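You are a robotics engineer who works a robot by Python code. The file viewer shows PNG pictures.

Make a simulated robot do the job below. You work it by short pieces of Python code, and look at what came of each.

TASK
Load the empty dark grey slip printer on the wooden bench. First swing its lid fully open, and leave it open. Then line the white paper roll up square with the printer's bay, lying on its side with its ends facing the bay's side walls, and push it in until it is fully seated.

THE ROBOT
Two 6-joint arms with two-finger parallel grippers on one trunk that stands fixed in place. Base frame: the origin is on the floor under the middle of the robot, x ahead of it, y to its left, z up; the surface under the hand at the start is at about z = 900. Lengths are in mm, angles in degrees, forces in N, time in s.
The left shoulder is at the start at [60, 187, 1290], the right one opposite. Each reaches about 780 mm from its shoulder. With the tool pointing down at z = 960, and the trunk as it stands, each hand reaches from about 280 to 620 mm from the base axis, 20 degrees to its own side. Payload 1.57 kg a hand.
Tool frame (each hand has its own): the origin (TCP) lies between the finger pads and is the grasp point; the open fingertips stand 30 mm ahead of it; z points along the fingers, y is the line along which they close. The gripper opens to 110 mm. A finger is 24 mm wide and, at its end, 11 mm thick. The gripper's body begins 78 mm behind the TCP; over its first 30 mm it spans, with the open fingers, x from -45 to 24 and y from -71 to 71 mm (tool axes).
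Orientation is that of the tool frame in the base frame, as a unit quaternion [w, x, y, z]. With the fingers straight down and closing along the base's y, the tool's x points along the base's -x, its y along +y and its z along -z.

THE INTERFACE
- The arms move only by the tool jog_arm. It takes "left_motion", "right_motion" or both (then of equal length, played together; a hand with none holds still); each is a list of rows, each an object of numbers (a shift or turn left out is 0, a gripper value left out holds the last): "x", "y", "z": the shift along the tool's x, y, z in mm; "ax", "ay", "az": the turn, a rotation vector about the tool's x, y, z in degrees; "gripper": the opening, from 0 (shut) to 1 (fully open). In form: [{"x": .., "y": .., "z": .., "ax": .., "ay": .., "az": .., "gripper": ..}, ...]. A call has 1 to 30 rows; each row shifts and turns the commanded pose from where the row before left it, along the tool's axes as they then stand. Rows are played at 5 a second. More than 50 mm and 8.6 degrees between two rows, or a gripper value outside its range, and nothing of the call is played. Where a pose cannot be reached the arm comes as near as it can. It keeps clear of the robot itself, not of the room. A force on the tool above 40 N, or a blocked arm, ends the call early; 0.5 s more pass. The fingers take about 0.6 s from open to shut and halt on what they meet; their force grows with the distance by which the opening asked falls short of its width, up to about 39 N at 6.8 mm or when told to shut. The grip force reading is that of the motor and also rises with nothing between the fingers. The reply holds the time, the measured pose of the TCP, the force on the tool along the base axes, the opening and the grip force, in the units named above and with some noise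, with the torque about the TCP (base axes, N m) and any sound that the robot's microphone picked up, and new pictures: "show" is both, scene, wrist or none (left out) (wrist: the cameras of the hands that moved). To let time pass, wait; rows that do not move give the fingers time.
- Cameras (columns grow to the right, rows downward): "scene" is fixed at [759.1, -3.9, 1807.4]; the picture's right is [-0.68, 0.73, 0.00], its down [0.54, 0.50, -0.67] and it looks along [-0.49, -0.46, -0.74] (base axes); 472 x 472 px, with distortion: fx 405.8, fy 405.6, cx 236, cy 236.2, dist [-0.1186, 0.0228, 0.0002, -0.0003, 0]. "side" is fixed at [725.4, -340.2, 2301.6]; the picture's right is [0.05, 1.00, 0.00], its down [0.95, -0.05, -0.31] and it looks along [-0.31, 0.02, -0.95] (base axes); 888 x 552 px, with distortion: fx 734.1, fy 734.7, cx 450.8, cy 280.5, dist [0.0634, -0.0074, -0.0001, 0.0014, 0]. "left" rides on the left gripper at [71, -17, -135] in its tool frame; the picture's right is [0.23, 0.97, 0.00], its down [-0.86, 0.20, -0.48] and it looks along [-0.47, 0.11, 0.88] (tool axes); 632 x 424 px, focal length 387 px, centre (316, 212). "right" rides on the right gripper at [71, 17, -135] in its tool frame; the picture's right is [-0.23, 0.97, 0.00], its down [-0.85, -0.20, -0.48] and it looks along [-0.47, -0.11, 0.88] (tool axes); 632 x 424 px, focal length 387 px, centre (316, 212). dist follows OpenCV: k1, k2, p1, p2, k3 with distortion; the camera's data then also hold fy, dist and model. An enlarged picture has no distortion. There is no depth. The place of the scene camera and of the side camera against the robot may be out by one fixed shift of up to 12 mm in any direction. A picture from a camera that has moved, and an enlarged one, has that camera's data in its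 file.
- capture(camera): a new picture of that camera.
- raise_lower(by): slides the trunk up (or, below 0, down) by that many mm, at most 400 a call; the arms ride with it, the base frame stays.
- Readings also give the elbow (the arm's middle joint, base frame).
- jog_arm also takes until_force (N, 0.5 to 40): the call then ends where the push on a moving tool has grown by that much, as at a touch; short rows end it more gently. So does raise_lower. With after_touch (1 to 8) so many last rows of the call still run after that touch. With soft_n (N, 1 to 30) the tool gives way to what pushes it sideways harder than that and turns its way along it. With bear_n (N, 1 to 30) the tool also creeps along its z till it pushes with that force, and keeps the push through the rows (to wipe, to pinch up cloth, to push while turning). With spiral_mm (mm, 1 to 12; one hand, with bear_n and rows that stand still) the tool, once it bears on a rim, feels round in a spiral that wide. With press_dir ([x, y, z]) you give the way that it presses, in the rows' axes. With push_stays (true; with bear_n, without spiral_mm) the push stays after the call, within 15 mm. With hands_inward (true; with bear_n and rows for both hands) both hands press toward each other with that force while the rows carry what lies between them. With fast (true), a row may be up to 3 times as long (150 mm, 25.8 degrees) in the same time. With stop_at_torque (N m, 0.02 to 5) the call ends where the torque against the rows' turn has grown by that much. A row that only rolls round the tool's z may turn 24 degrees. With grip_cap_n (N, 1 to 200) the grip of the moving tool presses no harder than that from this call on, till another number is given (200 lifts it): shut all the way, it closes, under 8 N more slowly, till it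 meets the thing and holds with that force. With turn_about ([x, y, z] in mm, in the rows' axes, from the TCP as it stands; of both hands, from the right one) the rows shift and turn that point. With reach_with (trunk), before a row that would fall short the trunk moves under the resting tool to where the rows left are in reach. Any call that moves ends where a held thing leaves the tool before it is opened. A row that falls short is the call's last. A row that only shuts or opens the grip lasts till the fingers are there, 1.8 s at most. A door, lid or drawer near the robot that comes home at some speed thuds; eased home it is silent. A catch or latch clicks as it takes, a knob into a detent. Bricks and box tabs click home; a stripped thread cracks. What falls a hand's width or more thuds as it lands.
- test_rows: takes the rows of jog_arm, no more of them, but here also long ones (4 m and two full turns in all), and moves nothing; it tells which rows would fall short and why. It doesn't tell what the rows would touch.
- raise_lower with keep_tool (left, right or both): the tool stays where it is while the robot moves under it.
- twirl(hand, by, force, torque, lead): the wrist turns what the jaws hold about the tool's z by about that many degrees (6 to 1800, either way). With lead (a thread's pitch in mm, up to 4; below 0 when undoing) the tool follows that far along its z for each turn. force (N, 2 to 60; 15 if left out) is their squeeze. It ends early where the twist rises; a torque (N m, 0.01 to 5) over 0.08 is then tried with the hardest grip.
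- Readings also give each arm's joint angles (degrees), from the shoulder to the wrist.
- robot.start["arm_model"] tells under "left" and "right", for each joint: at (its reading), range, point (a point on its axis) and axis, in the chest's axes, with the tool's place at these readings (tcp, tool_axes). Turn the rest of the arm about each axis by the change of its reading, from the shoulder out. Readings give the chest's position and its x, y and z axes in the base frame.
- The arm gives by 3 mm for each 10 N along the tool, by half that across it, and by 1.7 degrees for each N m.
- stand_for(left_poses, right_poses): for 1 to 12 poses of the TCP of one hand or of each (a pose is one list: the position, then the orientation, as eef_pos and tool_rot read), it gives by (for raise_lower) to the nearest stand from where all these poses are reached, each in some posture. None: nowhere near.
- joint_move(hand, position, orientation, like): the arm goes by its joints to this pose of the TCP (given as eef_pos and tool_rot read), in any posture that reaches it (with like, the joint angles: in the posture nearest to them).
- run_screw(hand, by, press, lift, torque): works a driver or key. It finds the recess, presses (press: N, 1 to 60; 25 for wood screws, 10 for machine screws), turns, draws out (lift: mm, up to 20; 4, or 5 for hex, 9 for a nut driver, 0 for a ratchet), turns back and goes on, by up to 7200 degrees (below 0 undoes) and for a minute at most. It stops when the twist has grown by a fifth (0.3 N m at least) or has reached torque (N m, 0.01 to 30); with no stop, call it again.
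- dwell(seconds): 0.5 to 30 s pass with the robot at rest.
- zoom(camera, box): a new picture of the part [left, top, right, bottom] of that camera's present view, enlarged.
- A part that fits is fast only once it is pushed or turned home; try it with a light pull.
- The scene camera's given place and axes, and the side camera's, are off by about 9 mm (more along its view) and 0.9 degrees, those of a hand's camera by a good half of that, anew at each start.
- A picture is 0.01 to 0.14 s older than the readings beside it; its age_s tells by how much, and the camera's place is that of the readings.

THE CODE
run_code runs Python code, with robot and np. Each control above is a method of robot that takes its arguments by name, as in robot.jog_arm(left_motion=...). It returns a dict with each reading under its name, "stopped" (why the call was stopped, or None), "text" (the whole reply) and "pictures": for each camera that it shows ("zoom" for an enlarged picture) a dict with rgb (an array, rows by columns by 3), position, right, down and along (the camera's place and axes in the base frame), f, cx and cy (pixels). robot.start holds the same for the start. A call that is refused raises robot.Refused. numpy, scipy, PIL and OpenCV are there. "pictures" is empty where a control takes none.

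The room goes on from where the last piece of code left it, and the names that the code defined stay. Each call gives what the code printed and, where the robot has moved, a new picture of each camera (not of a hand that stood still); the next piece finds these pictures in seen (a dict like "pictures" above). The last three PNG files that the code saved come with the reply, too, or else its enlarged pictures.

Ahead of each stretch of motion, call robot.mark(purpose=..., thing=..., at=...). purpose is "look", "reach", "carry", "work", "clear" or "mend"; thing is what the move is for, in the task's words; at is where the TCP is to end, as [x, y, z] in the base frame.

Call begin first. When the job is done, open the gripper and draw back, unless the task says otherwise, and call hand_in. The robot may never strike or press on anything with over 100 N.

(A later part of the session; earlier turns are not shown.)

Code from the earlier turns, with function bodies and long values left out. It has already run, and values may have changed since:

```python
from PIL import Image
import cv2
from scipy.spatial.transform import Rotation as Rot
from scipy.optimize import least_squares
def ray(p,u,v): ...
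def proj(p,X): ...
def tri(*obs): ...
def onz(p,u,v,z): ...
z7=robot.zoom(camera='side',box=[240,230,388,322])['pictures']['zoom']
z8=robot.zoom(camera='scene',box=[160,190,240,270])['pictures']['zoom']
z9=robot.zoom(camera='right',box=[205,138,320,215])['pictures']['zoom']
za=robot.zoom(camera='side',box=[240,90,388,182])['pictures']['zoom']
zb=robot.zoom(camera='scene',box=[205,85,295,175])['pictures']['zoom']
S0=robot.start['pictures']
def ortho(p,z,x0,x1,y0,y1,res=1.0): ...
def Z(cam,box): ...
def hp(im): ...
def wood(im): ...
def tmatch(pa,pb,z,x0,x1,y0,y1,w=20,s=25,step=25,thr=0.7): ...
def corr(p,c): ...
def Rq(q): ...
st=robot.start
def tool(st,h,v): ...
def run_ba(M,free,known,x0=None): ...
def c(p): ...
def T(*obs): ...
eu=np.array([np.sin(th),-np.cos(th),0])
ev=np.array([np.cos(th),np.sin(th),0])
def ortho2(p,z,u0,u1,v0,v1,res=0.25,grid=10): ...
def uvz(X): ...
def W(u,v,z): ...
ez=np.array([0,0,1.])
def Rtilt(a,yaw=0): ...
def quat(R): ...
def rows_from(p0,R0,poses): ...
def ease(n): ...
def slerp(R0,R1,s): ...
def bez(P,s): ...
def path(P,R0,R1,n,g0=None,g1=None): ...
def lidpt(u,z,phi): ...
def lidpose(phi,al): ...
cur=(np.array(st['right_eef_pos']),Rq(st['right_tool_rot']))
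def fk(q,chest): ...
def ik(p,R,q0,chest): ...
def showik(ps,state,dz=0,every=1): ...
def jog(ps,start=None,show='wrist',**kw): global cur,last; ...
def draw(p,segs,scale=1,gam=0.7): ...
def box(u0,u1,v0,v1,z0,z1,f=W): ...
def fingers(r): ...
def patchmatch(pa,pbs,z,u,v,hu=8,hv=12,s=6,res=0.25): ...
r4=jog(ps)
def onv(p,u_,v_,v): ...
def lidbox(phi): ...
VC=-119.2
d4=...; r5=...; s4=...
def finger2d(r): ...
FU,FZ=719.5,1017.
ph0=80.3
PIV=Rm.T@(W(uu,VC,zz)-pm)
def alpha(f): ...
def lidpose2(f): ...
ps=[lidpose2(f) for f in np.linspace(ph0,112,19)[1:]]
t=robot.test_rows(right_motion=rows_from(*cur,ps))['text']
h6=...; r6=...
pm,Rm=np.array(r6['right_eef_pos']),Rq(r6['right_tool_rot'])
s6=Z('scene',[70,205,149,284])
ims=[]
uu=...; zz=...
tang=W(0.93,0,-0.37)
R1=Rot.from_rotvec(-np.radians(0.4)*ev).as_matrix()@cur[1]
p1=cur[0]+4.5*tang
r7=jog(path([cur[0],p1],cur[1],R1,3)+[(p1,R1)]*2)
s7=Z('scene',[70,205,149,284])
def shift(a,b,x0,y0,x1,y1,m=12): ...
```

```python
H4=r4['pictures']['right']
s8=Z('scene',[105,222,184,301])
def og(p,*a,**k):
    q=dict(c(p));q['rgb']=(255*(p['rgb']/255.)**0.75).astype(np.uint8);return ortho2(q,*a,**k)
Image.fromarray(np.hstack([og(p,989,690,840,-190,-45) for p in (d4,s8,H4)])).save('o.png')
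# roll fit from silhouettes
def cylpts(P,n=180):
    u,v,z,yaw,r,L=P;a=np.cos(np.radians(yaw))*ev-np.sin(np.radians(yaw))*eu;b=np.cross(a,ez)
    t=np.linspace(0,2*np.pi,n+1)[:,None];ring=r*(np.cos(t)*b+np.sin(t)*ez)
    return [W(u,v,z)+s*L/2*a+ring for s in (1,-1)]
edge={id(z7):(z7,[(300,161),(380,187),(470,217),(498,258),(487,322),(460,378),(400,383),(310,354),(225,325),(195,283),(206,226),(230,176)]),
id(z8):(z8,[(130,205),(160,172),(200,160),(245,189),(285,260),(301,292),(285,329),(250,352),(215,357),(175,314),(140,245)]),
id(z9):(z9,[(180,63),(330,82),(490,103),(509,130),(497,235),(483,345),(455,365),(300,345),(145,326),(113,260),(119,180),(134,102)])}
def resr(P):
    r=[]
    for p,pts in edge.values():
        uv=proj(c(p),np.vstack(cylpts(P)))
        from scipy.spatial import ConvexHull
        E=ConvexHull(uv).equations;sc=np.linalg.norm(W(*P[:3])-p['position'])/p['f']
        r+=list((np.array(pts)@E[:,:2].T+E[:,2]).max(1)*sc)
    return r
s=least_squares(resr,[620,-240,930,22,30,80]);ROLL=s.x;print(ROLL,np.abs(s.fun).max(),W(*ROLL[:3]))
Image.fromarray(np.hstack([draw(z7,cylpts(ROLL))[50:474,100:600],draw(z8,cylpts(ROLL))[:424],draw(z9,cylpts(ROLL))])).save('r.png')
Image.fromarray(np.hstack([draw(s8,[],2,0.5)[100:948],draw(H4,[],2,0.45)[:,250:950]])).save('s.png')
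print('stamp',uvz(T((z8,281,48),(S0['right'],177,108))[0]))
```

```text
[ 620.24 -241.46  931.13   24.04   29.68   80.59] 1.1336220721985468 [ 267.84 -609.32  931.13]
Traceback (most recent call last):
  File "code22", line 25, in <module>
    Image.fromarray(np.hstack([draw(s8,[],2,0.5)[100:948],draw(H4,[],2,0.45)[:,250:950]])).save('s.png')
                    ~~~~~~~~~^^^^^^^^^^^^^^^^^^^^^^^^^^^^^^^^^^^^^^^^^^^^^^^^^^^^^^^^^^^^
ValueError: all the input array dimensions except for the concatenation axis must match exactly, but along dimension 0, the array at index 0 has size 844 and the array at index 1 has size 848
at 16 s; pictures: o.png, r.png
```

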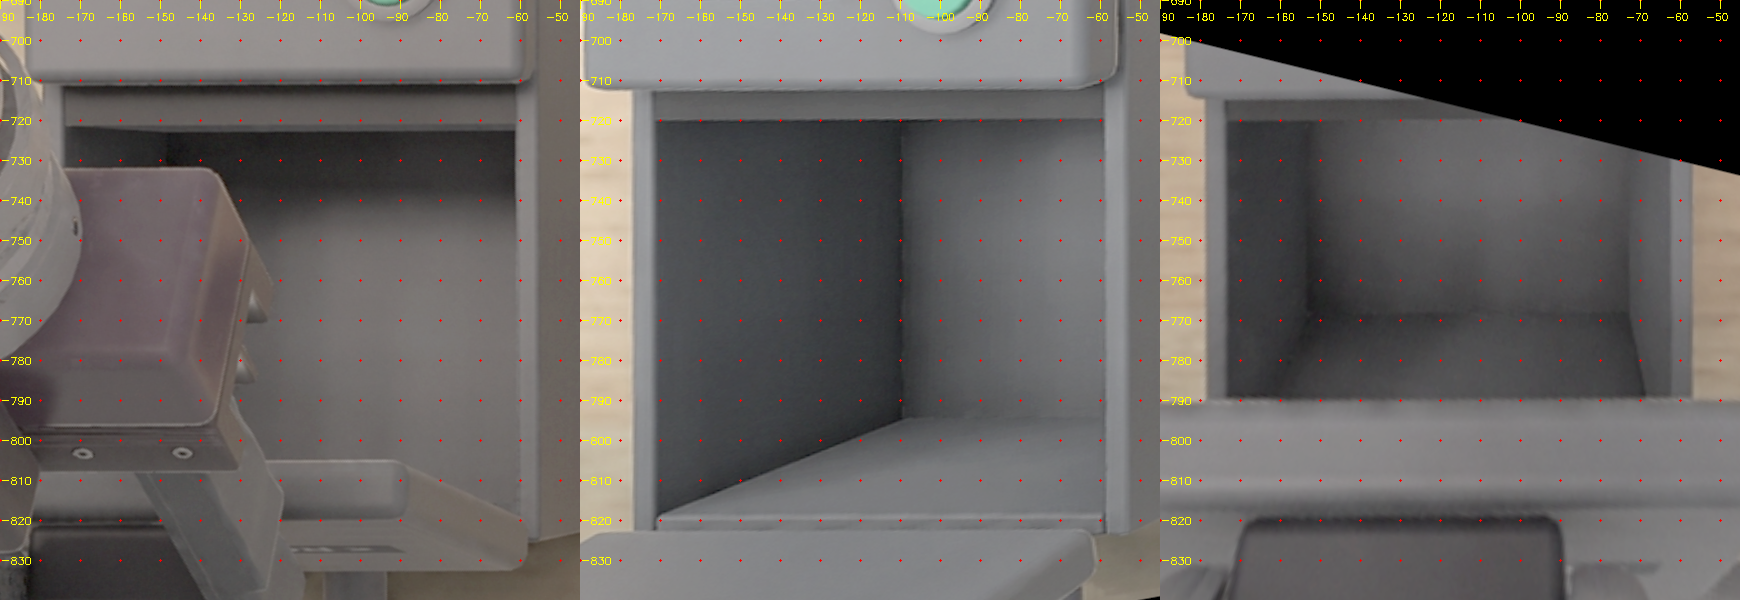

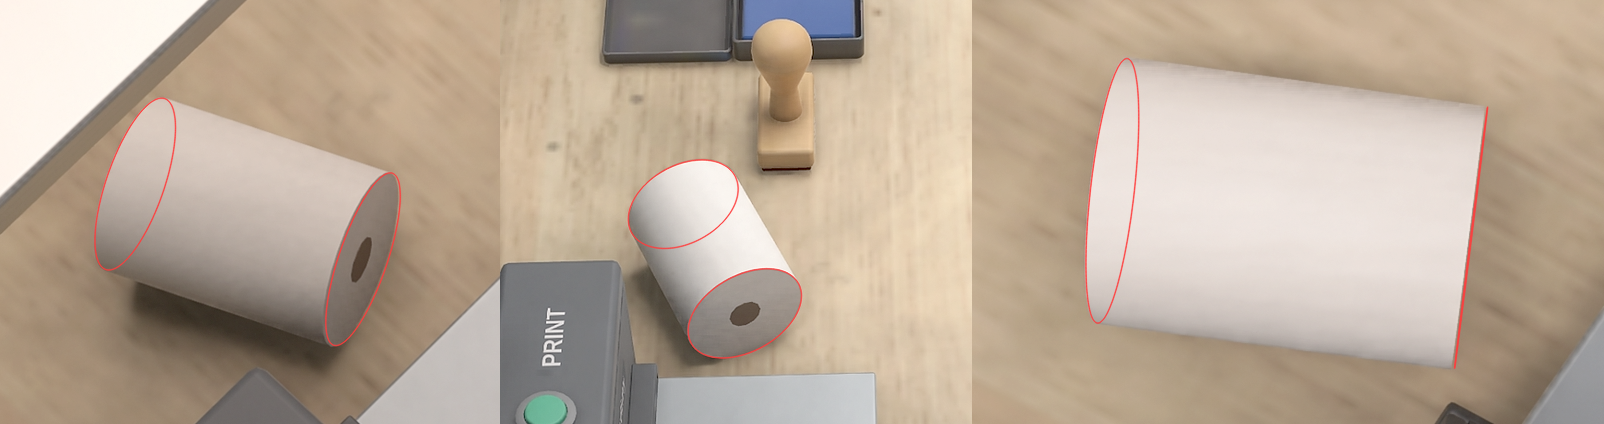

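```python
def viaortho(p,u,v,z): return (p,*proj(c(p),W(u,v,z)))
X,e=T(viaortho(s8,794.5,-109,989),viaortho(H4,768,-153,989));print('floor rear right corner',uvz(X),e)
o,d=ray(c(H4),*viaortho(H4,768,-72.5,989)[1:]);print(uvz(o+d*(X[2]-o[2])/d[2]))
X,e=T(viaortho(s8,720,-171,989),viaortho(H4,720,-173.2,989),viaortho(d4,721.3,-173.7,989));print('ledge corner',uvz(X),e)
def ontoolx(p,r,h,u,v,x):
    o,d=ray(c(p),u,v);R=Rq(r[h+'_tool_rot']);o=R.T@(o-np.array(r[h+'_eef_pos']));d=R.T@d
    return o+d*(x-o[0])/d[0]
def orthotool(p,r,h,x,y0,y1,z0,z1,res=0.15):
    Y,Zz=np.meshgrid(np.arange(y0,y1,res),np.arange(z0,z1,res))
    R=Rq(r[h+'_tool_rot']);X=np.stack([np.full_like(Y,x),Y,Zz],-1)@R.T+np.array(r[h+'_eef_pos'])
    uv=proj(c(p),X).astype(np.float32);im=cv2.remap(p['rgb'],uv[...,0],uv[...,1],cv2.INTER_LINEAR);im=(255*(im/255.)**0.6).astype(np.uint8)
    for z in np.arange(np.ceil(z0/5)*5,z1,5):
        i=int(round((z-z0)/res))
        if z%10==0: cv2.putText(im,str(int(z)),(2,i+4),0,0.35,(255,255,0),1)
        for y in np.arange(np.ceil(y0/5)*5,y1,5): cv2.circle(im,(int(round((y-y0)/res)),i),1,(255,0,0),-1)
    for y in np.arange(np.ceil(y0/5)*5,y1,5): cv2.putText(im,str(int(y)),(int((y-y0)/res)-10,10),0,0.33,(255,255,0),1)
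    return im
ims=[orthotool(S0['right'],st,'right',12,45,85,-80,38),orthotool(S0['right'],st,'right',12,-85,-45,-80,38),
orthotool(za,st,'right',-12,45,85,-80,38),orthotool(za,st,'right',-12,-85,-45,-80,38),orthotool(zb,st,'right',-12,45,85,-80,38),orthotool(zb,st,'right',-12,-85,-45,-80,38)]
Image.fromarray(np.hstack(ims)).save('f.png')
zk=Z('scene',[335,225,420,310])
Image.fromarray(np.hstack([draw(s8,[],2,0.5),draw(zk,[],2,0.5)])).save('s.png')
print('stamp',uvz(T((z8,281,48),(S0['right'],177,108))[0]))
```

```text
floor rear right corner [ 820.19 -173.9   908.05] [0.02 0.02]
[820.16 -61.51 908.05]
ledge corner [ 721.25 -174.74  985.06] [0.38 0.38 0.3 ]
stamp [ 586.64 -359.75  961.08]
at 16 s; pictures: f.png, s.png
```

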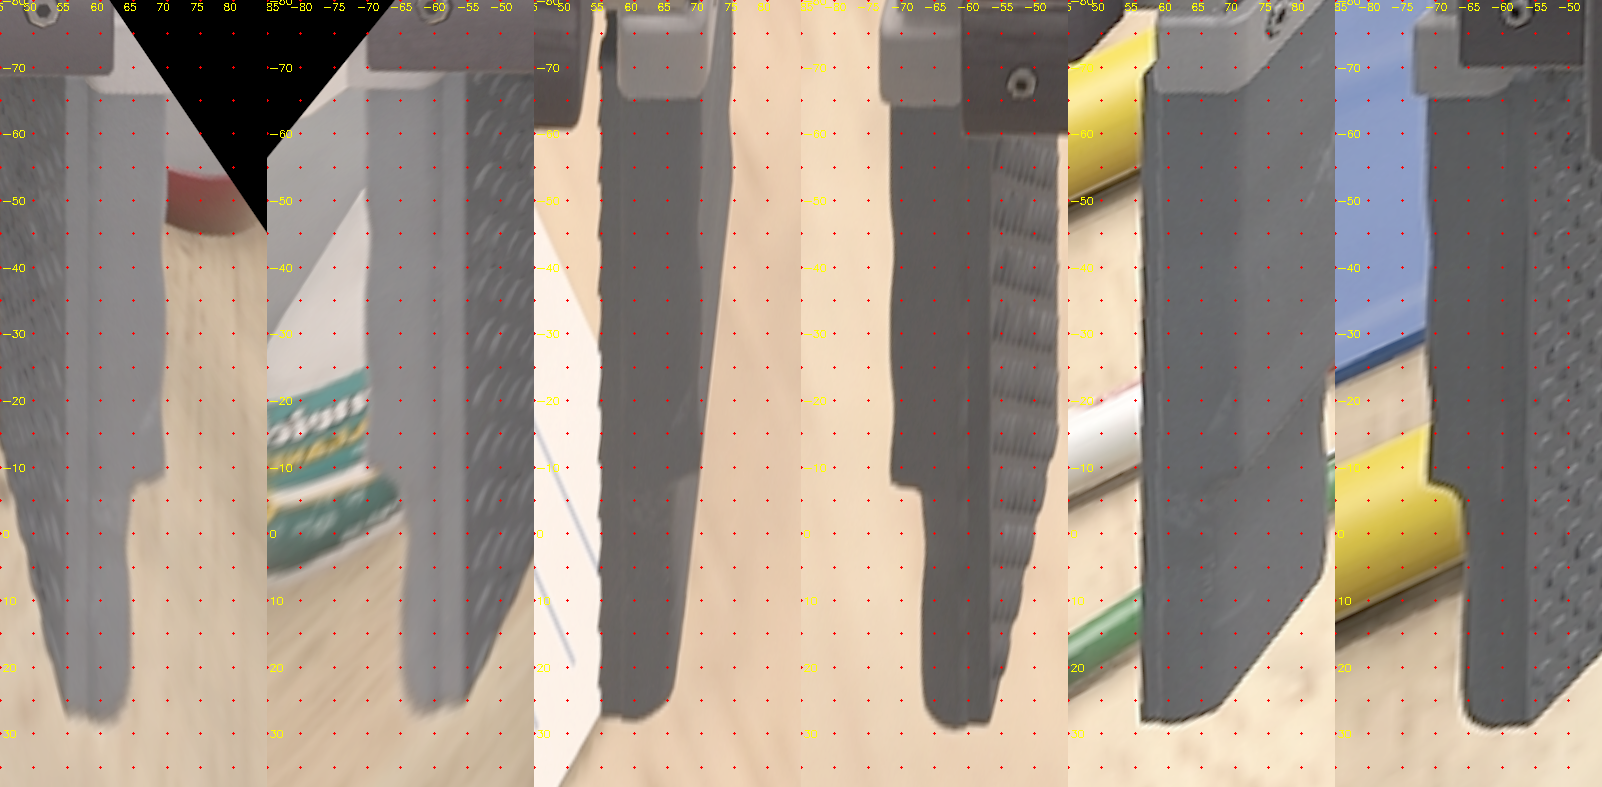

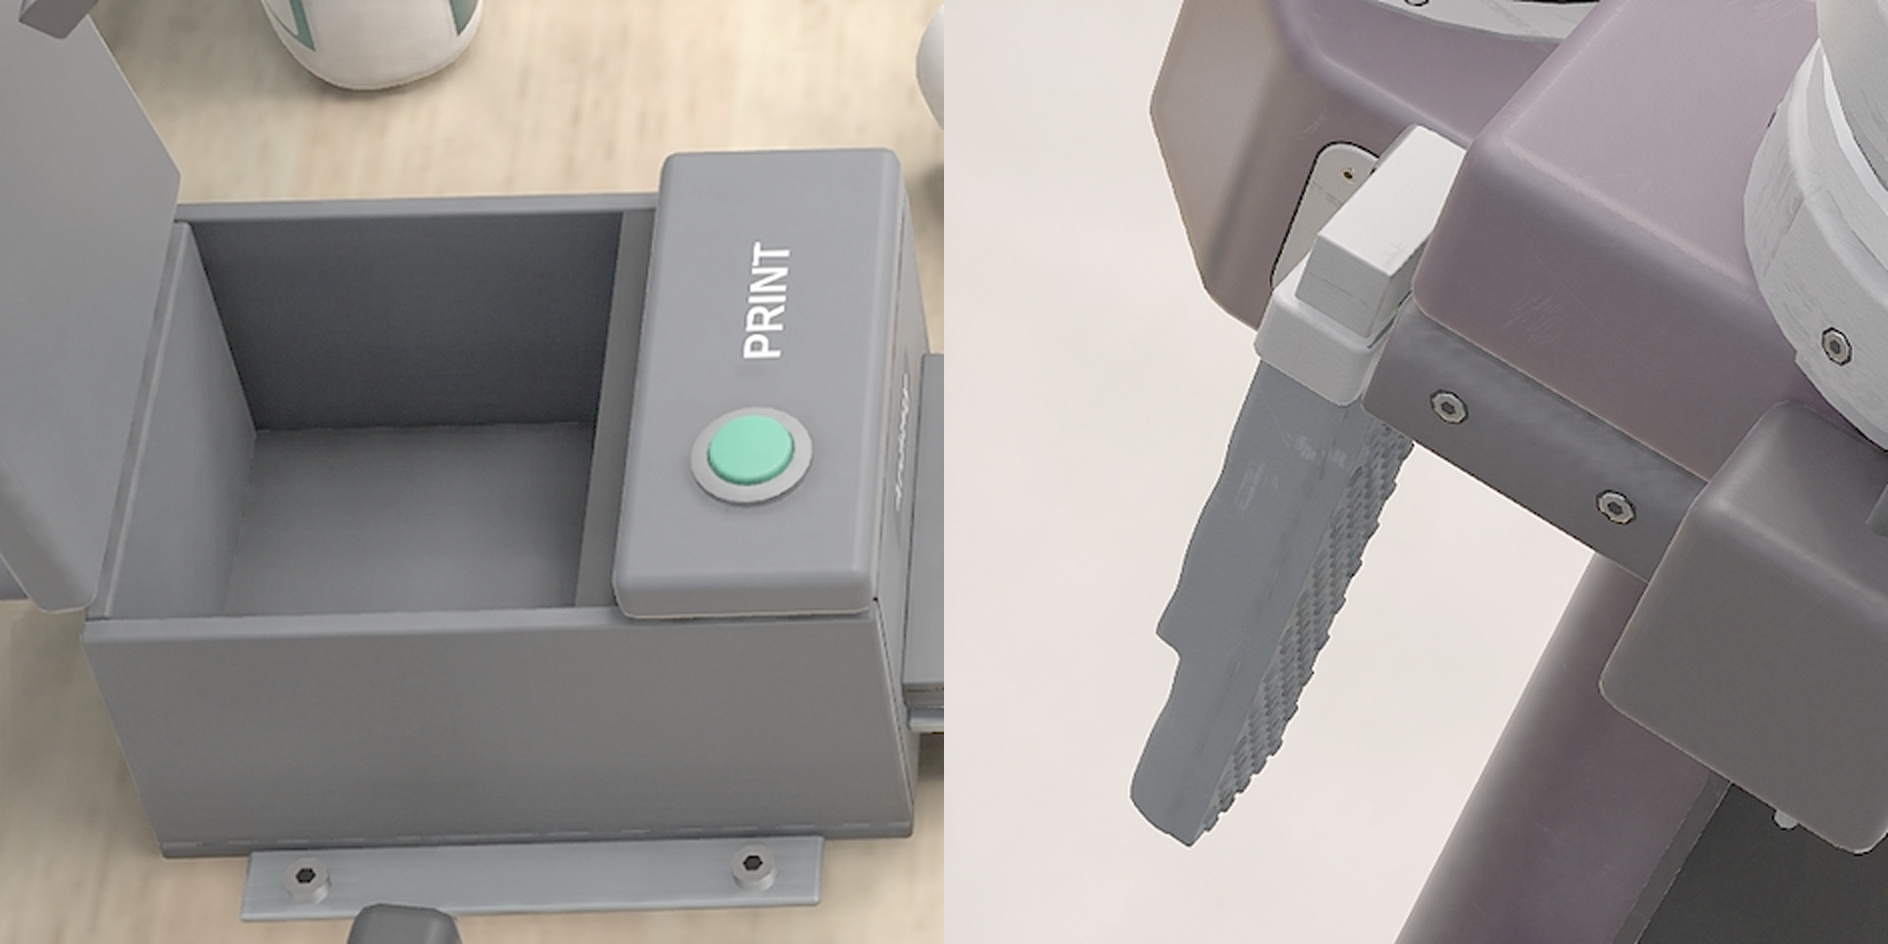

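```python
from scipy.interpolate import PchipInterpolator
def spline(keys,n):
    # keys: u,v,z,tilt,yaw,gripper
    K=np.array(keys,float);d=np.r_[0,np.cumsum(np.linalg.norm(np.diff(K[:,:3],axis=0),axis=1))]
    f=PchipInterpolator(d,K);out=[]
    for s in ease(n):
        k=f(s*d[-1]);out.append((W(*k[:3]),Rtilt(k[3],k[4]),k[5] if K.shape[1]>5 else None))
    return out
GR=np.array([6,0,47.3])
Rp=Rtilt(5,ROLL[3]);rc=W(ROLL[0],ROLL[1],930.0);pp=rc-Rp@GR;ppre=pp-Rp[:,2]*55
print('y axis',uvz(Rp[:,1]),uvz(pp),uvz(ppre))
pm,Rm=np.array(r7['right_eef_pos']),Rq(r7['right_tool_rot'])
a0=np.degrees(np.arcsin(cur[1][:,2]@eu));print(a0)
k0=uvz(pm)
rel=[(pm+0.8*tang,cur[1],0.6),(pm+0.8*tang+0.5*ez,cur[1],0.62)]
go=spline([[*k0,a0,0,0.62],[851,-120,1139,38.5,0,0.64],[815,-124,1153,34,1,0.7],[700,-195,1115,15,16,0.88],[*uvz(ppre),5,ROLL[3],0.92]],15)
showik(go,r7)
for p,R,g in go[:7]: print('low tip corner',uvz(p+R@[12,0,30]),'lid corner in tool',R.T@(W(850.2,VC,1104.6)-p))
print(robot.test_rows(right_motion=rows_from(*cur,rel+go+[(pp,Rp)]))['text'])
```

```text
y axis [-0.41  0.91  0.  ] [ 621.94 -240.71  977.64] [ 617.56 -242.66 1032.43]
38.94559983549867
[ 855.5  -119.94 1128.49] [48.3  70.05 -0.   36.37  3.66 34.92 -5.56] 0.0
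[ 849.81 -120.04 1140.4 ] [48.34 66.99 -0.   39.83  3.67 34.97 -5.62] 0.0
[ 832.49 -121.61 1149.66] [48.69 61.85 -0.   47.23  4.29 34.81 -6.81] 0.0
[ 809.62 -125.14 1152.89] [49.4  57.26 -0.   54.21  5.37 35.62 -9.12] 0.0
[ 787.37 -133.72 1150.2 ] [ 50.92  54.49  -0.    58.69   7.43  37.7  -13.83] 0.0
[ 764.   -147.98 1144.01] [ 53.23  52.92  -0.    61.46   9.58  41.1  -20.43] 0.0
[ 740.46 -165.53 1134.96] [ 55.85  52.33  -0.    63.11  10.73  44.9  -27.22] 0.0
[ 717.66 -183.07 1124.19] [ 58.24  52.18  -0.    64.68  10.69  47.88 -33.04] 0.0
[ 696.44 -197.12 1113.03] [ 60.06  51.79  -0.    67.27   9.99  49.01 -37.22] 0.0
[ 677.05 -208.57 1099.72] [ 61.5   51.59  -0.    70.32   9.06  48.73 -40.4 ] 0.0
[ 659.76 -218.68 1084.21] [ 62.76  51.88  -0.    73.16   8.06  47.67 -43.07] 0.0
[ 644.92 -227.25 1068.21] [ 63.83  52.53   0.    75.62   7.1   46.14 -45.21] 0.0
[ 632.8  -234.15 1053.35] [ 64.72  53.35   0.    77.61   6.3   44.47 -46.84] 0.0
[ 623.61 -239.3  1041.04] [ 65.4   54.17  -0.    79.09   5.69  42.95 -48.01] 0.0
[ 617.56 -242.66 1032.43] [ 65.87  54.8   -0.    80.04   5.3   41.82 -48.76] 0.0
low tip corner [ 864.97 -119.94 1097.6 ] lid corner in tool [19.11  0.74 15.29]
low tip corner [ 859.03 -120.04 1109.43] lid corner in tool [21.92  0.84 28.3 ]
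low tip corner [ 840.6  -121.55 1118.39] lid corner in tool [12.42  2.28 46.8 ]
low tip corner [ 816.02 -124.99 1121.22] lid corner in tool [-7.59  5.03 62.7 ]
low tip corner [ 791.83 -133.47 1118.2 ] lid corner in tool [-32.54  10.97  71.12]
low tip corner [ 766.2  -147.73 1111.78] lid corner in tool [-62.94  19.09  74.07]
low tip corner [ 740.31 -165.56 1102.65] lid corner in tool [-96.89  26.42  70.89]
every row is in reach
at 16 s; pictures: scene, side
```

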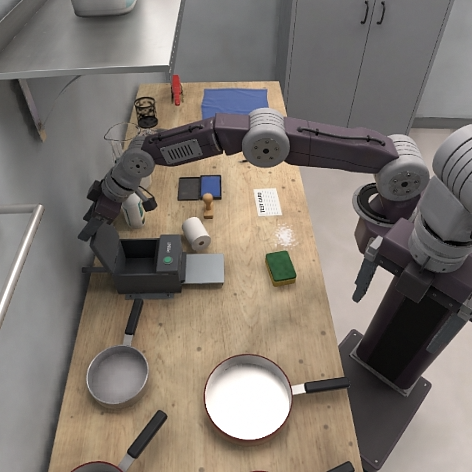

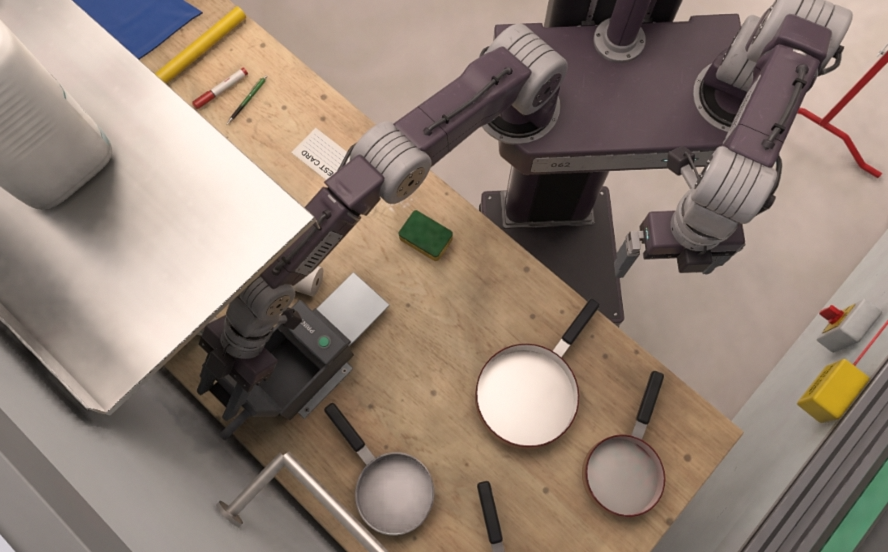

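```python
robot.mark(purpose='clear',thing='printer lid',at=pm.tolist())
pr=pm+0.8*tang
r8=jog([(pr,cur[1],0.55),(pr,cur[1],0.62)],show='none')
if r8['stopped'] is None and r8['right_gripper_width']>58:
    robot.mark(purpose='reach',thing='white paper roll',at=pp.tolist())
    go=spline([[*uvz(pr),a0,0,0.62],[852,-120,1141,38.8,0,0.64],[815,-124,1157,34,1,0.7],[700,-195,1115,15,16,0.88],[*uvz(ppre),5,ROLL[3],0.92]],16)
    r9=jog(go)
    h7=Z('right',[150,30,490,258]);s9=Z('scene',[70,205,149,284]);s10=Z('scene',[155,185,240,270])
    print('lid corner shift',shift(s6,s9,112,236,160,275))
```

```text
stopped None | uvz [ 857.3  -120.63 1116.  ] err [-0.6  -0.71 -0.4 ] rot err [-0.05 -0.91  0.18]
F uvz [0.64 0.21 0.  ] M [-0.01 -0.    0.  ]
t: 17.0
right_eef_pos: [520.9, -691.5, 1116.0]
right_tool_rot: [0.315, 0.358, 0.869, -0.13]
right_force: [0.6, -0.3, 0.0]
right_moment: [-0.01, 0.01, 0.0]
right_gripper_width: 67.8
right_finger_force: 0.0
right_joint angles: [48.2, 68.6, 0.0, 42.3, 4.2, 29.3, -6.2]
right_elbow: [241.9, -395.1, 1362.2]
right joints allow a turn about the tool's z of: [180.0, -160.0]
trunk travel left (down, up): [-818.0, 172.0]
chest position: [0.9, -1.7, 1288.4]
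stopped None | uvz [ 619.   -242.54 1028.4 ] err [ 1.44  0.12 -4.03] rot err [-0.08 -0.91  0.05]
F uvz [-0.42  0.85 -0.2 ] M [ 0.01  0.   -0.03]
t: 20.6
right_eef_pos: [266.2, -609.2, 1028.4]
right_tool_rot: [0.049, 0.181, 0.982, -0.013]
right_force: [0.3, 0.9, -0.2]
right_moment: [0.01, -0.01, -0.03]
right_gripper_width: 101.6
right_finger_force: 0.2
right_joint angles: [66.0, 53.9, 0.0, 82.7, 6.1, 39.0, -49.7]
right_elbow: [160.7, -416.4, 1430.8]
right joints allow a turn about the tool's z of: [220.0, -120.0]
trunk travel left (down, up): [-818.0, 172.0]
chest position: [0.4, -2.2, 1288.4]
lid corner shift (np.float32(2.191045), np.float32(-0.14547235), 0.9271745085716248)
at 21 s; pictures: scene, right, side, 066_zoom.png, 067_zoom.png, 068_zoom.png
```

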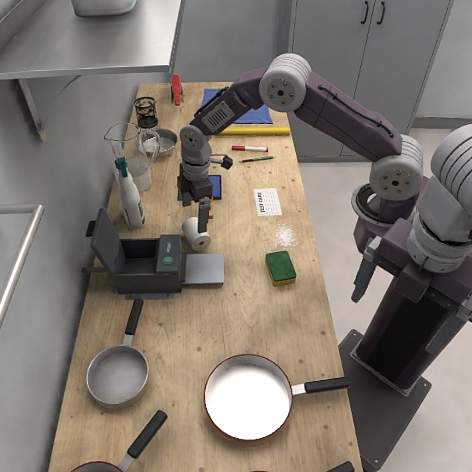

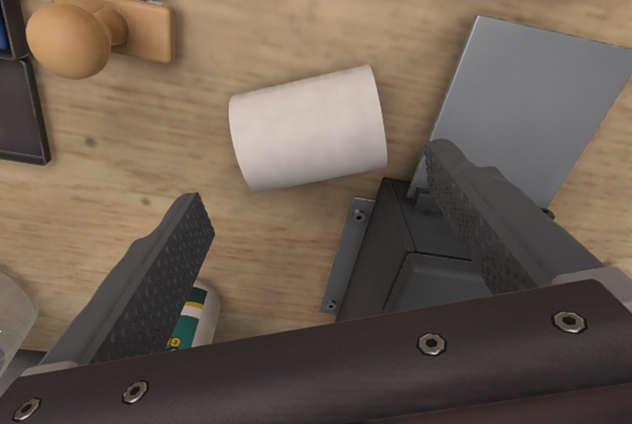

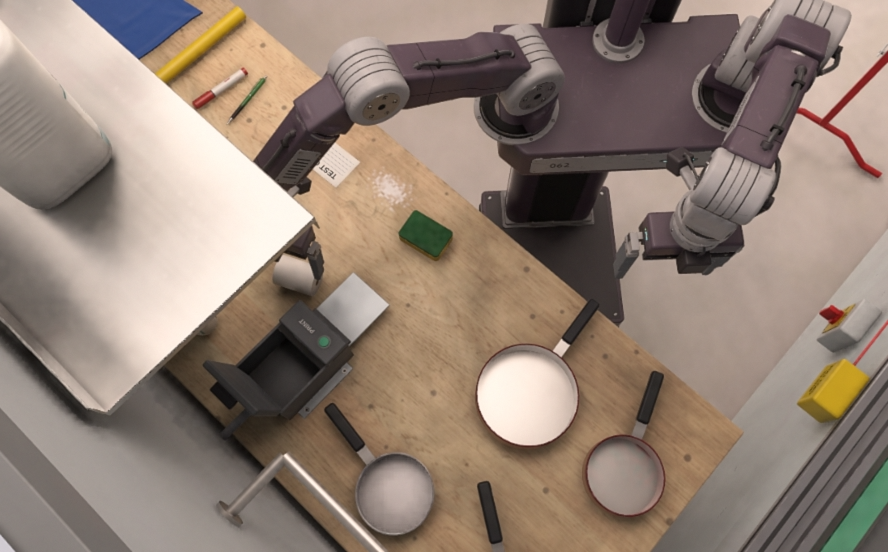

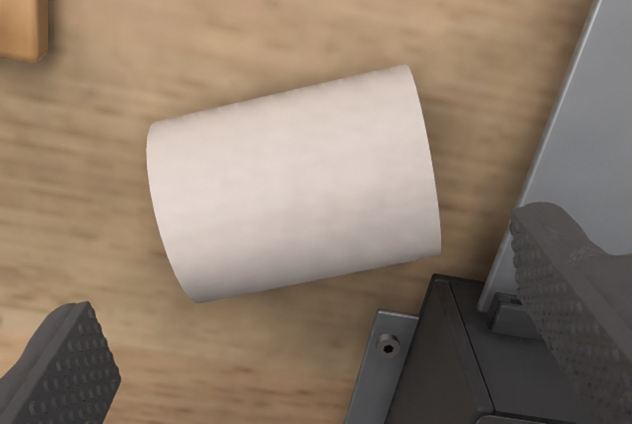

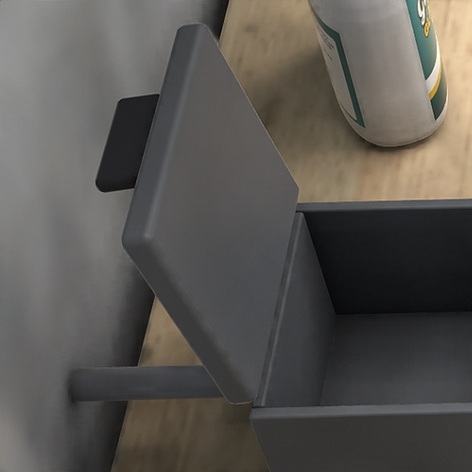

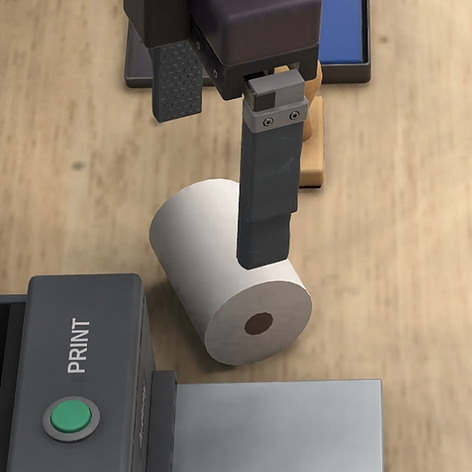

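```python
from scipy.spatial import ConvexHull
from scipy.ndimage import map_coordinates
def sil_edges(p,rings,search=14,n=80,mask=None):
    uv=proj(c(p),np.vstack(rings));h=ConvexHull(uv);V=uv[np.r_[h.vertices,h.vertices[0]]]
    d=np.r_[0,np.cumsum(np.linalg.norm(np.diff(V,axis=0),axis=1))]
    g=cv2.GaussianBlur(p['rgb'][...,2].astype(np.float32),(0,0),0.8);out=[]
    for s in np.linspace(0,d[-1],n,endpoint=False):
        i=np.searchsorted(d,s,side='right')-1;t=(V[i+1]-V[i])/(d[i+1]-d[i]);q=V[i]+t*(s-d[i]);nn=np.array([t[1],-t[0]])
        if nn@(q-V.mean(0))<0: nn=-nn
        k=np.arange(-search,search,0.25);P=q+k[:,None]*nn
        pr_=map_coordinates(g,[P[:,1],P[:,0]],order=1);gr=-np.convolve(np.gradient(pr_),np.ones(5)/5,'same');j=np.argmax(gr)
        if gr[j]>1.5 and (mask is None or mask(*P[j])): out.append(P[j])
    return np.array(out)
edge[id(h7)]=(h7,sil_edges(h7,cylpts(ROLL)))
s=least_squares(resr,ROLL,loss='soft_l1',f_scale=0.3);print('all views',s.x,np.sqrt(np.mean(s.fun**2)))
allE=dict(edge);edge={id(h7):allE[id(h7)]}
s2_=least_squares(lambda P:np.r_[resr(P),10*(P[2]-900-P[4])],ROLL,loss='soft_l1',f_scale=0.3);print('hand only, on bench',s2_.x,np.sqrt(np.mean(s2_.fun**2)))
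edge=allE
Image.fromarray(np.hstack([draw(h7,cylpts(s2_.x)+fingers(r9),1.5),draw(s10,cylpts(s2_.x)+fingers(r9),1.5)[:636]])).save('r.png')
```

```text
all views [ 620.12 -241.52  931.     23.86   29.86   80.12] 0.28422646227505677
hand only, on bench [ 620.47 -241.41  930.02   23.84   30.02   80.41] 0.08196497633888765
at 21 s; pictures: r.png
```

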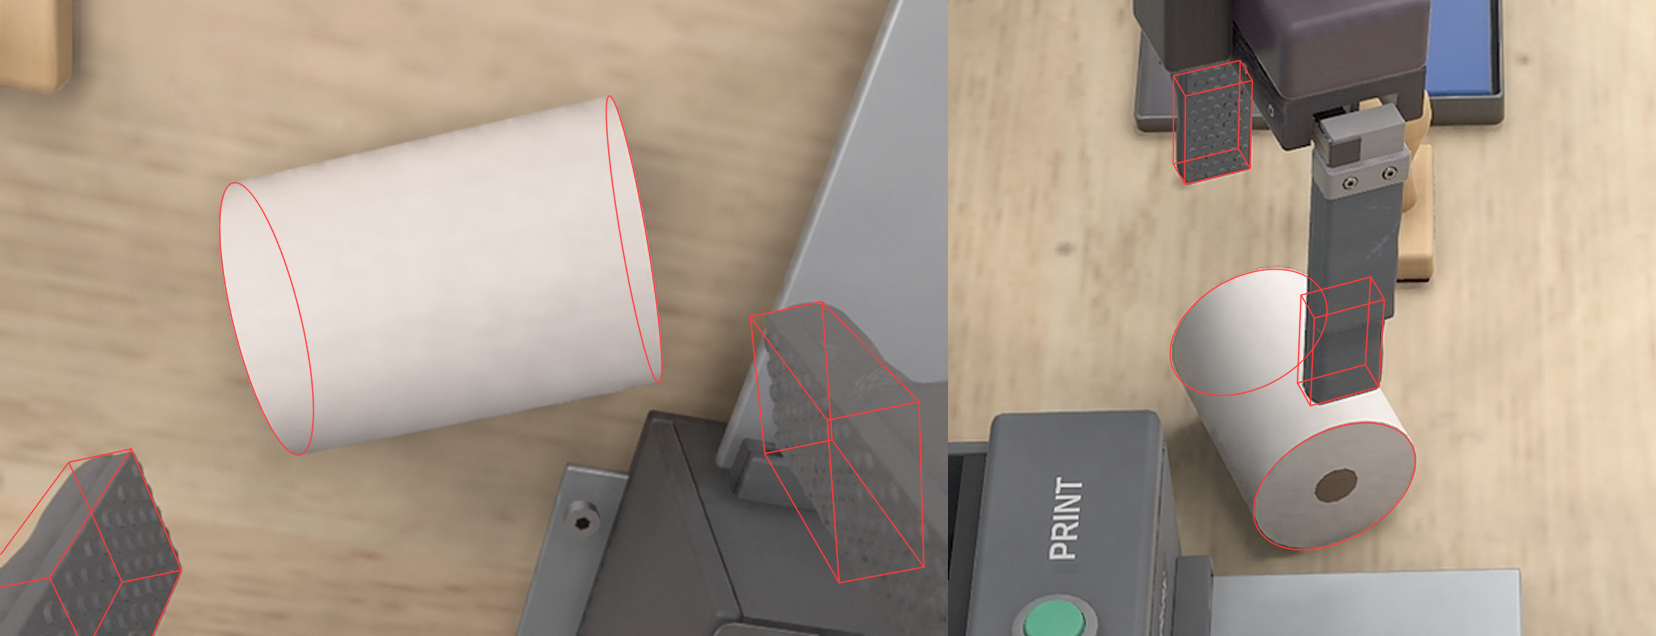

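```python
ROLL=np.array([620.4,-241.4,930,23.85,30,80.]);GR=np.array([5.5,0.6,47.0])
Rp=Rtilt(5.5,ROLL[3]);pp=W(*ROLL[:3])-Rp@GR
cur=(np.array(r9['right_eef_pos']),Rq(r9['right_tool_rot']))
robot.mark(purpose='reach',thing='white paper roll',at=pp.tolist())
r10=jog(path([cur[0],pp],cur[1],Rp,6,0.92,0.86),show='none')
if r10['stopped'] is None and np.linalg.norm(r10['right_force'])<3 and np.linalg.norm(np.array(r10['right_eef_pos'])-pp)<3:
    r11=jog([(pp,Rp,0.0)],grip_cap_n=28)
    h8=Z('right',[130,30,510,285]);s11=Z('scene',[155,185,240,270])
```

```text
stopped None | uvz [ 620.63 -241.48  976.2 ] err [-0.9   0.08 -1.11] rot err [-0.17  0.04 -0.33]
F uvz [ 0.   -0.28 -0.4 ] M [ 0.01 -0.02  0.01]
t: 22.2
right_eef_pos: [268.1, -609.6, 976.2]
right_tool_rot: [0.046, 0.186, 0.981, -0.01]
right_force: [-0.2, -0.2, -0.4]
right_moment: [-0.01, -0.02, 0.01]
right_gripper_width: 96.0
right_finger_force: 0.0
right_joint angles: [65.7, 61.9, 0.0, 79.4, 6.5, 34.8, -49.5]
right_elbow: [169.2, -431.5, 1394.7]
right joints allow a turn about the tool's z of: [220.0, -120.0]
trunk travel left (down, up): [-818.0, 172.0]
chest position: [2.1, -3.0, 1288.9]
stopped None | uvz [ 620.13 -241.69  977.3 ] err [-1.4  -0.13 -0.01] rot err [-0.03  0.01 -0.08]
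F uvz [-1.13 -0.57  0.8 ] M [-0.02  0.01  0.  ]
t: 23.7
right_eef_pos: [267.6, -609.4, 977.3]
right_tool_rot: [0.047, 0.184, 0.982, -0.009]
right_force: [-1.2, 0.4, 0.8]
right_mean force: [0.25, -0.27, 0.61]
right_moment: [-0.01, 0.02, 0.0]
right_gripper_width: 79.5
right_finger_force: 23.0
right_joint angles: [65.8, 62.0, 0.0, 78.9, 6.5, 35.4, -49.8]
right_elbow: [170.1, -433.7, 1395.7]
right joints allow a turn about the tool's z of: [220.0, -120.0]
trunk travel left (down, up): [-818.0, 172.0]
chest position: [2.1, -2.7, 1288.9]
at 24 s; pictures: scene, right, side, 072_zoom.png, 073_zoom.png
```

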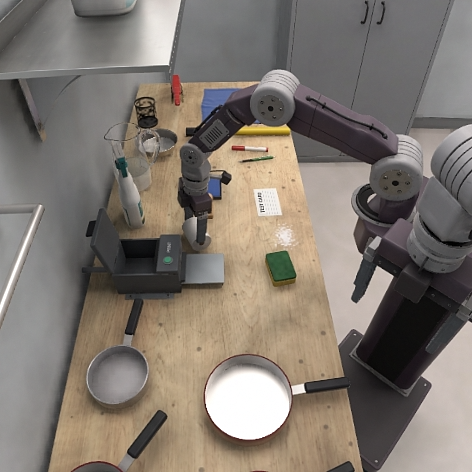

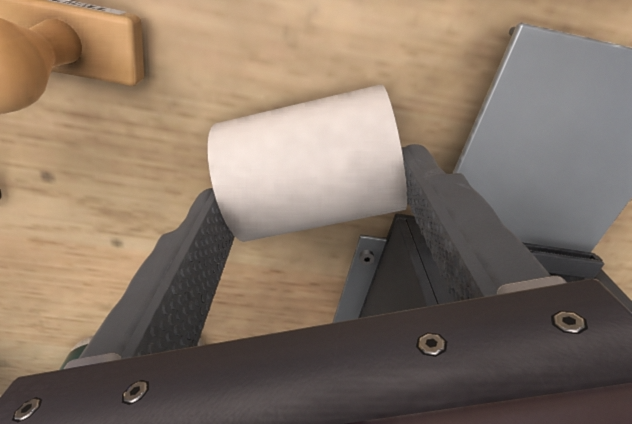

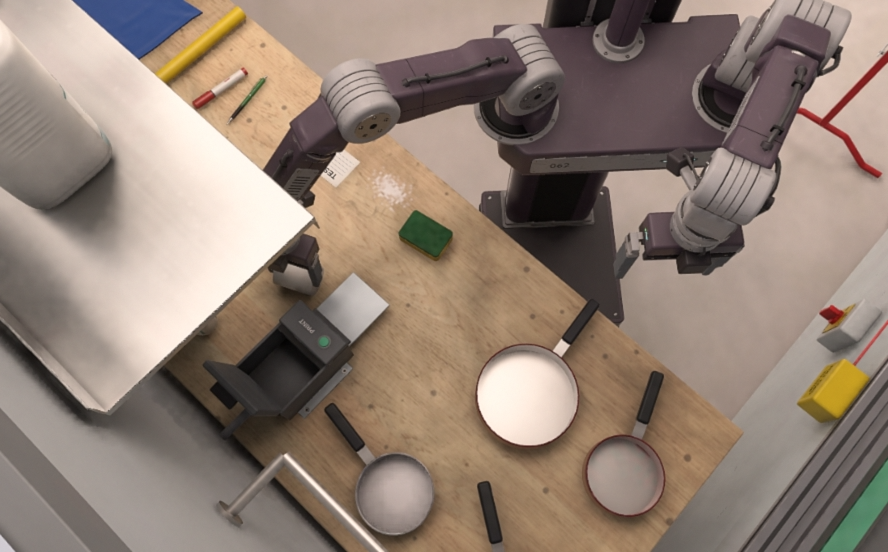

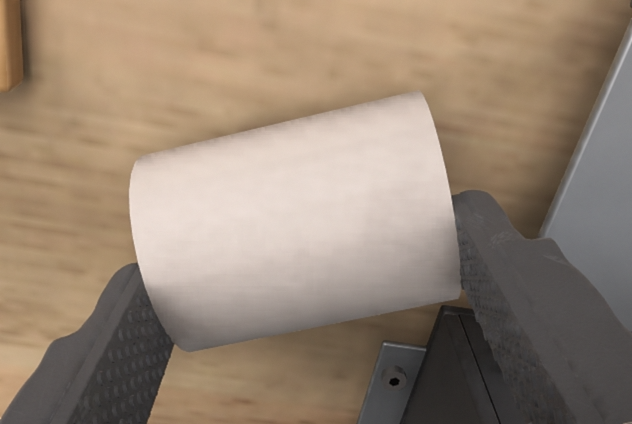

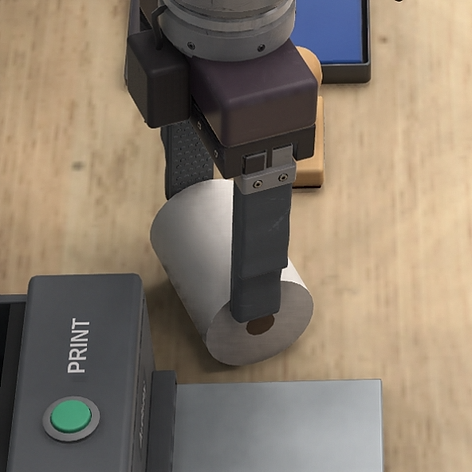

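```python
GR=np.array([4.3,0.0,47.1]);c0=uvz(cur[0]+cur[1]@GR)
BU,BV=770.5,-118.6
keys=[[*c0,5.5,ROLL[3]],[c0[0]+2,c0[1],1005,5.8,23],[660,-210,1060,8,16],[742,-131,1062,14.5,2],[BU,BV,1020,16,0]]
car=[(p-R@GR,R) for p,R,_ in spline(keys,18)]
def bdist(P,b):
    lo=np.array(b[::2]);hi=np.array(b[1::2]);return np.linalg.norm(np.maximum(0,np.maximum(lo-P,P-hi)),axis=1).min()
tt=np.linspace(0,2*np.pi,40);loc=np.array([[30*np.cos(t),y,30*np.sin(t)] for t in tt for y in np.linspace(-40,40,9)])+GR
mins=[]
for p,R in car:
    X=loc@R.T+p;P=np.stack([X@eu,X@ev,X[:,2]],1)
    mins.append([bdist(P,b) for b in ((656,712,-179,-58,900,1001),(670,697,-103,-76,900,1008),(712,825,-179,-174,900,987),(818,852,-179,-58,985,1108))])
print(np.array(mins).min(0));showik(car,r11,every=2)
Rb=Rtilt(16);pseat=W(BU,BV,938)-Rb@GR
t=robot.test_rows(right_motion=rows_from(*cur,car+[(pseat-6*ez,Rb)]))['text'];print(t)
if 'every row' in t and np.min(mins)>12:
    robot.mark(purpose='carry',thing='white paper roll',at=pseat.tolist())
    r12=jog(car)
    h9=Z('right',[130,30,510,285]);s12=Z('scene',[95,195,195,295]);d6=Z('side',[215,295,363,425])
```

```text
[22.99 27.8  15.69 17.52]
[ 621.55 -241.56  986.13] [ 65.85  60.9   -0.    78.98   6.55  36.36 -49.85] 0.0
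[ 621.9  -241.58 1013.2 ] [ 65.86  57.03   0.    80.06   6.21  39.08 -49.22] 0.0
[ 623.04 -241.64 1047.11] [ 65.86  52.6   -0.    80.42   5.88  42.96 -48.16] 0.0
[ 635.89 -230.97 1087.16] [ 64.23  48.84  -0.    77.81   5.64  48.35 -43.11] 0.0
[ 662.99 -205.46 1107.54] [ 60.46  48.99  -0.    72.6    5.44  51.26 -33.58] 0.0
[ 694.04 -170.35 1108.53] [ 55.55  51.3   -0.    68.15   4.74  50.09 -21.85] 0.0
[ 723.94 -139.02 1108.73] [ 51.15  54.72  -0.    61.7    2.91  50.02 -11.03] 0.0
[ 744.84 -125.32 1100.79] [49.18 59.27 -0.   54.53  1.75 51.12 -6.14] 0.0
[ 757.84 -119.59 1075.15] [48.35 64.73 -0.   49.27  1.24 50.18 -4.15] 0.0
[ 761.65 -118.6  1066.46] [48.2  66.66 -0.   47.25  1.15 50.09 -3.83] 0.0
every row is in reach
stopped None | uvz [ 761.2 -118.3 1066.5] err [-0.45  0.3   0.04] rot err [-0.16  0.13  0.08]
F uvz [ 0.28 -0.28 -1.8 ] M [ 0.03 -0.01  0.04]
t: 27.9
right_eef_pos: [454.6, -621.9, 1066.5]
right_tool_rot: [0.127, 0.378, 0.915, -0.054]
right_force: [0.0, -0.4, -1.8]
right_moment: [0.01, -0.03, 0.04]
right_gripper_width: 79.5
right_finger_force: 23.2
right_joint angles: [48.1, 66.3, 0.0, 47.9, 1.0, 49.9, -3.6]
right_elbow: [241.8, -391.4, 1372.8]
right joints allow a turn about the tool's z of: [170.0, -170.0]
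trunk travel left (down, up): [-818.0, 172.0]
chest position: [1.5, -2.7, 1289.1]
at 28 s; pictures: scene, right, side, 077_zoom.png, 078_zoom.png, 079_zoom.png
```

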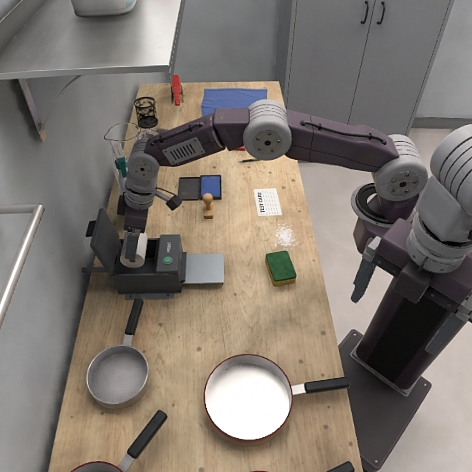

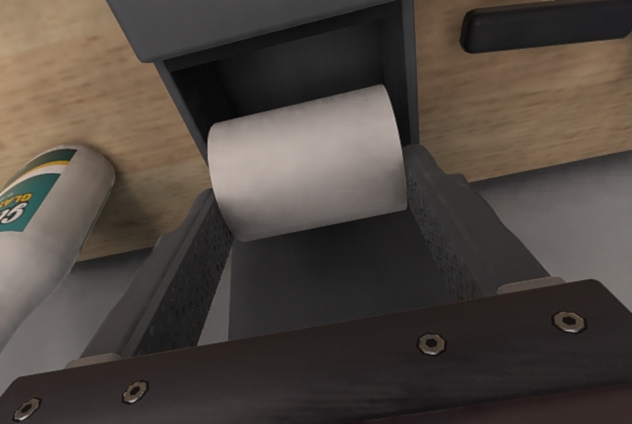

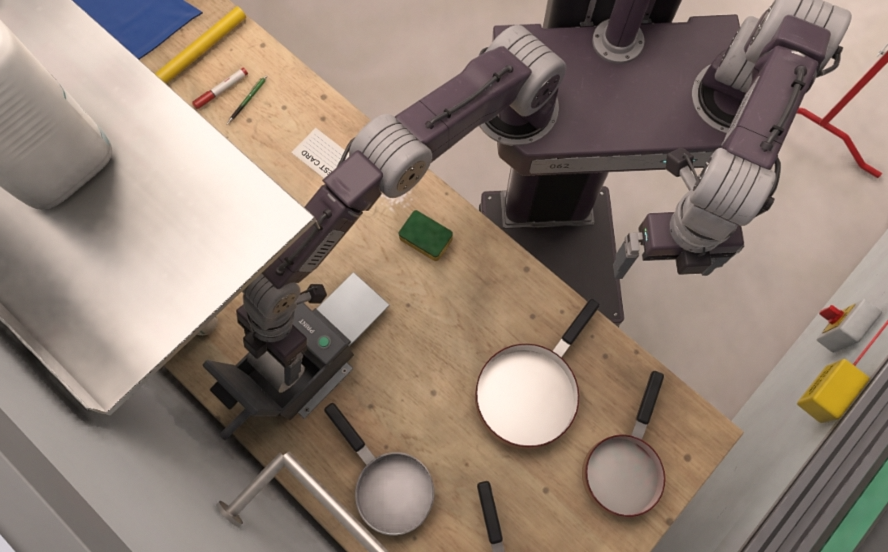

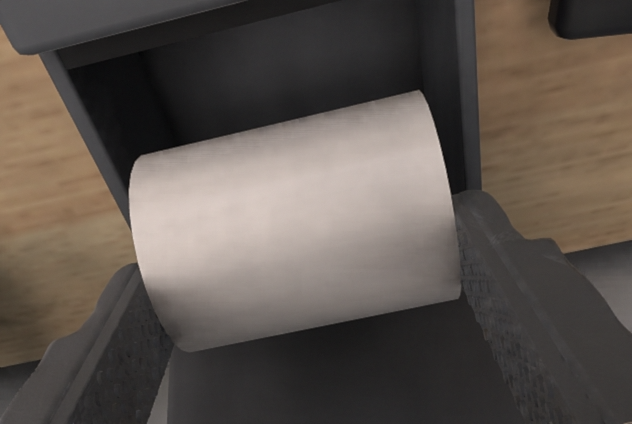

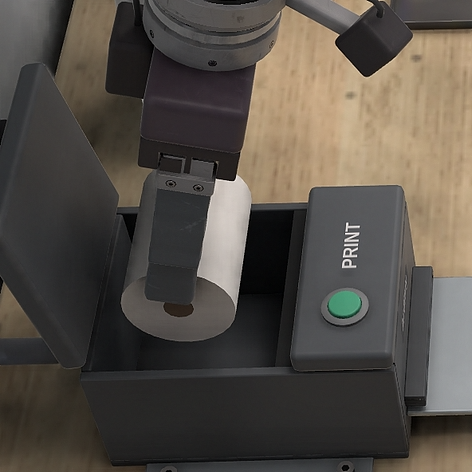

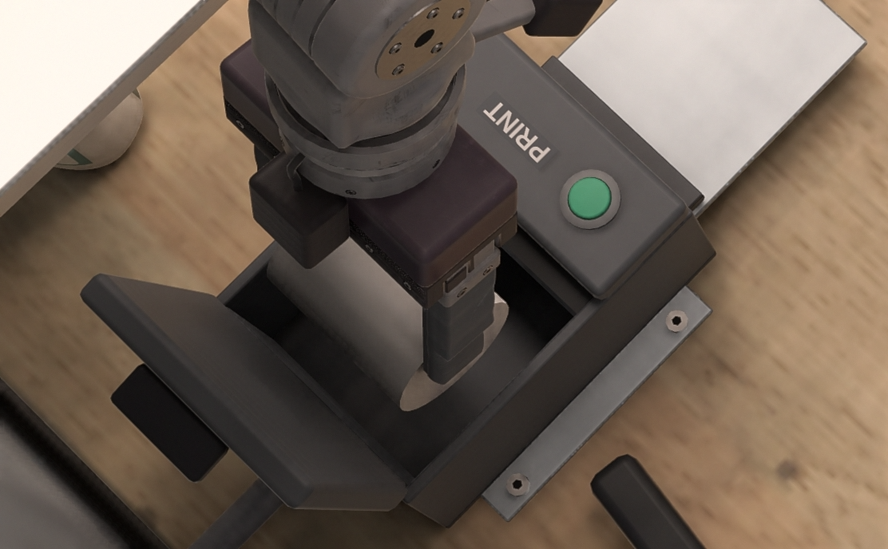

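```python
H12=r12['pictures']['right']
P0=np.r_[uvz(tool(r12,'right',GR)),0,30,80]
edge={1:(h9,sil_edges(h9,cylpts(P0)))}
s_=least_squares(lambda P:np.r_[resr(P),10*(P[4]-30)],P0,loss='soft_l1',f_scale=0.3);print('by kinematics',P0,'by camera',s_.x)
Image.fromarray(np.hstack([og(H12,986,690,840,-190,-45,res=0.2),og(d6,986,690,840,-190,-45,res=0.2)])).save('o.png')
```

```text
by kinematics [ 769.94 -118.42 1020.02    0.     30.     80.  ] by camera [ 768.48 -117.54 1021.56    0.31   30.     80.06]
at 28 s; pictures: o.png
```

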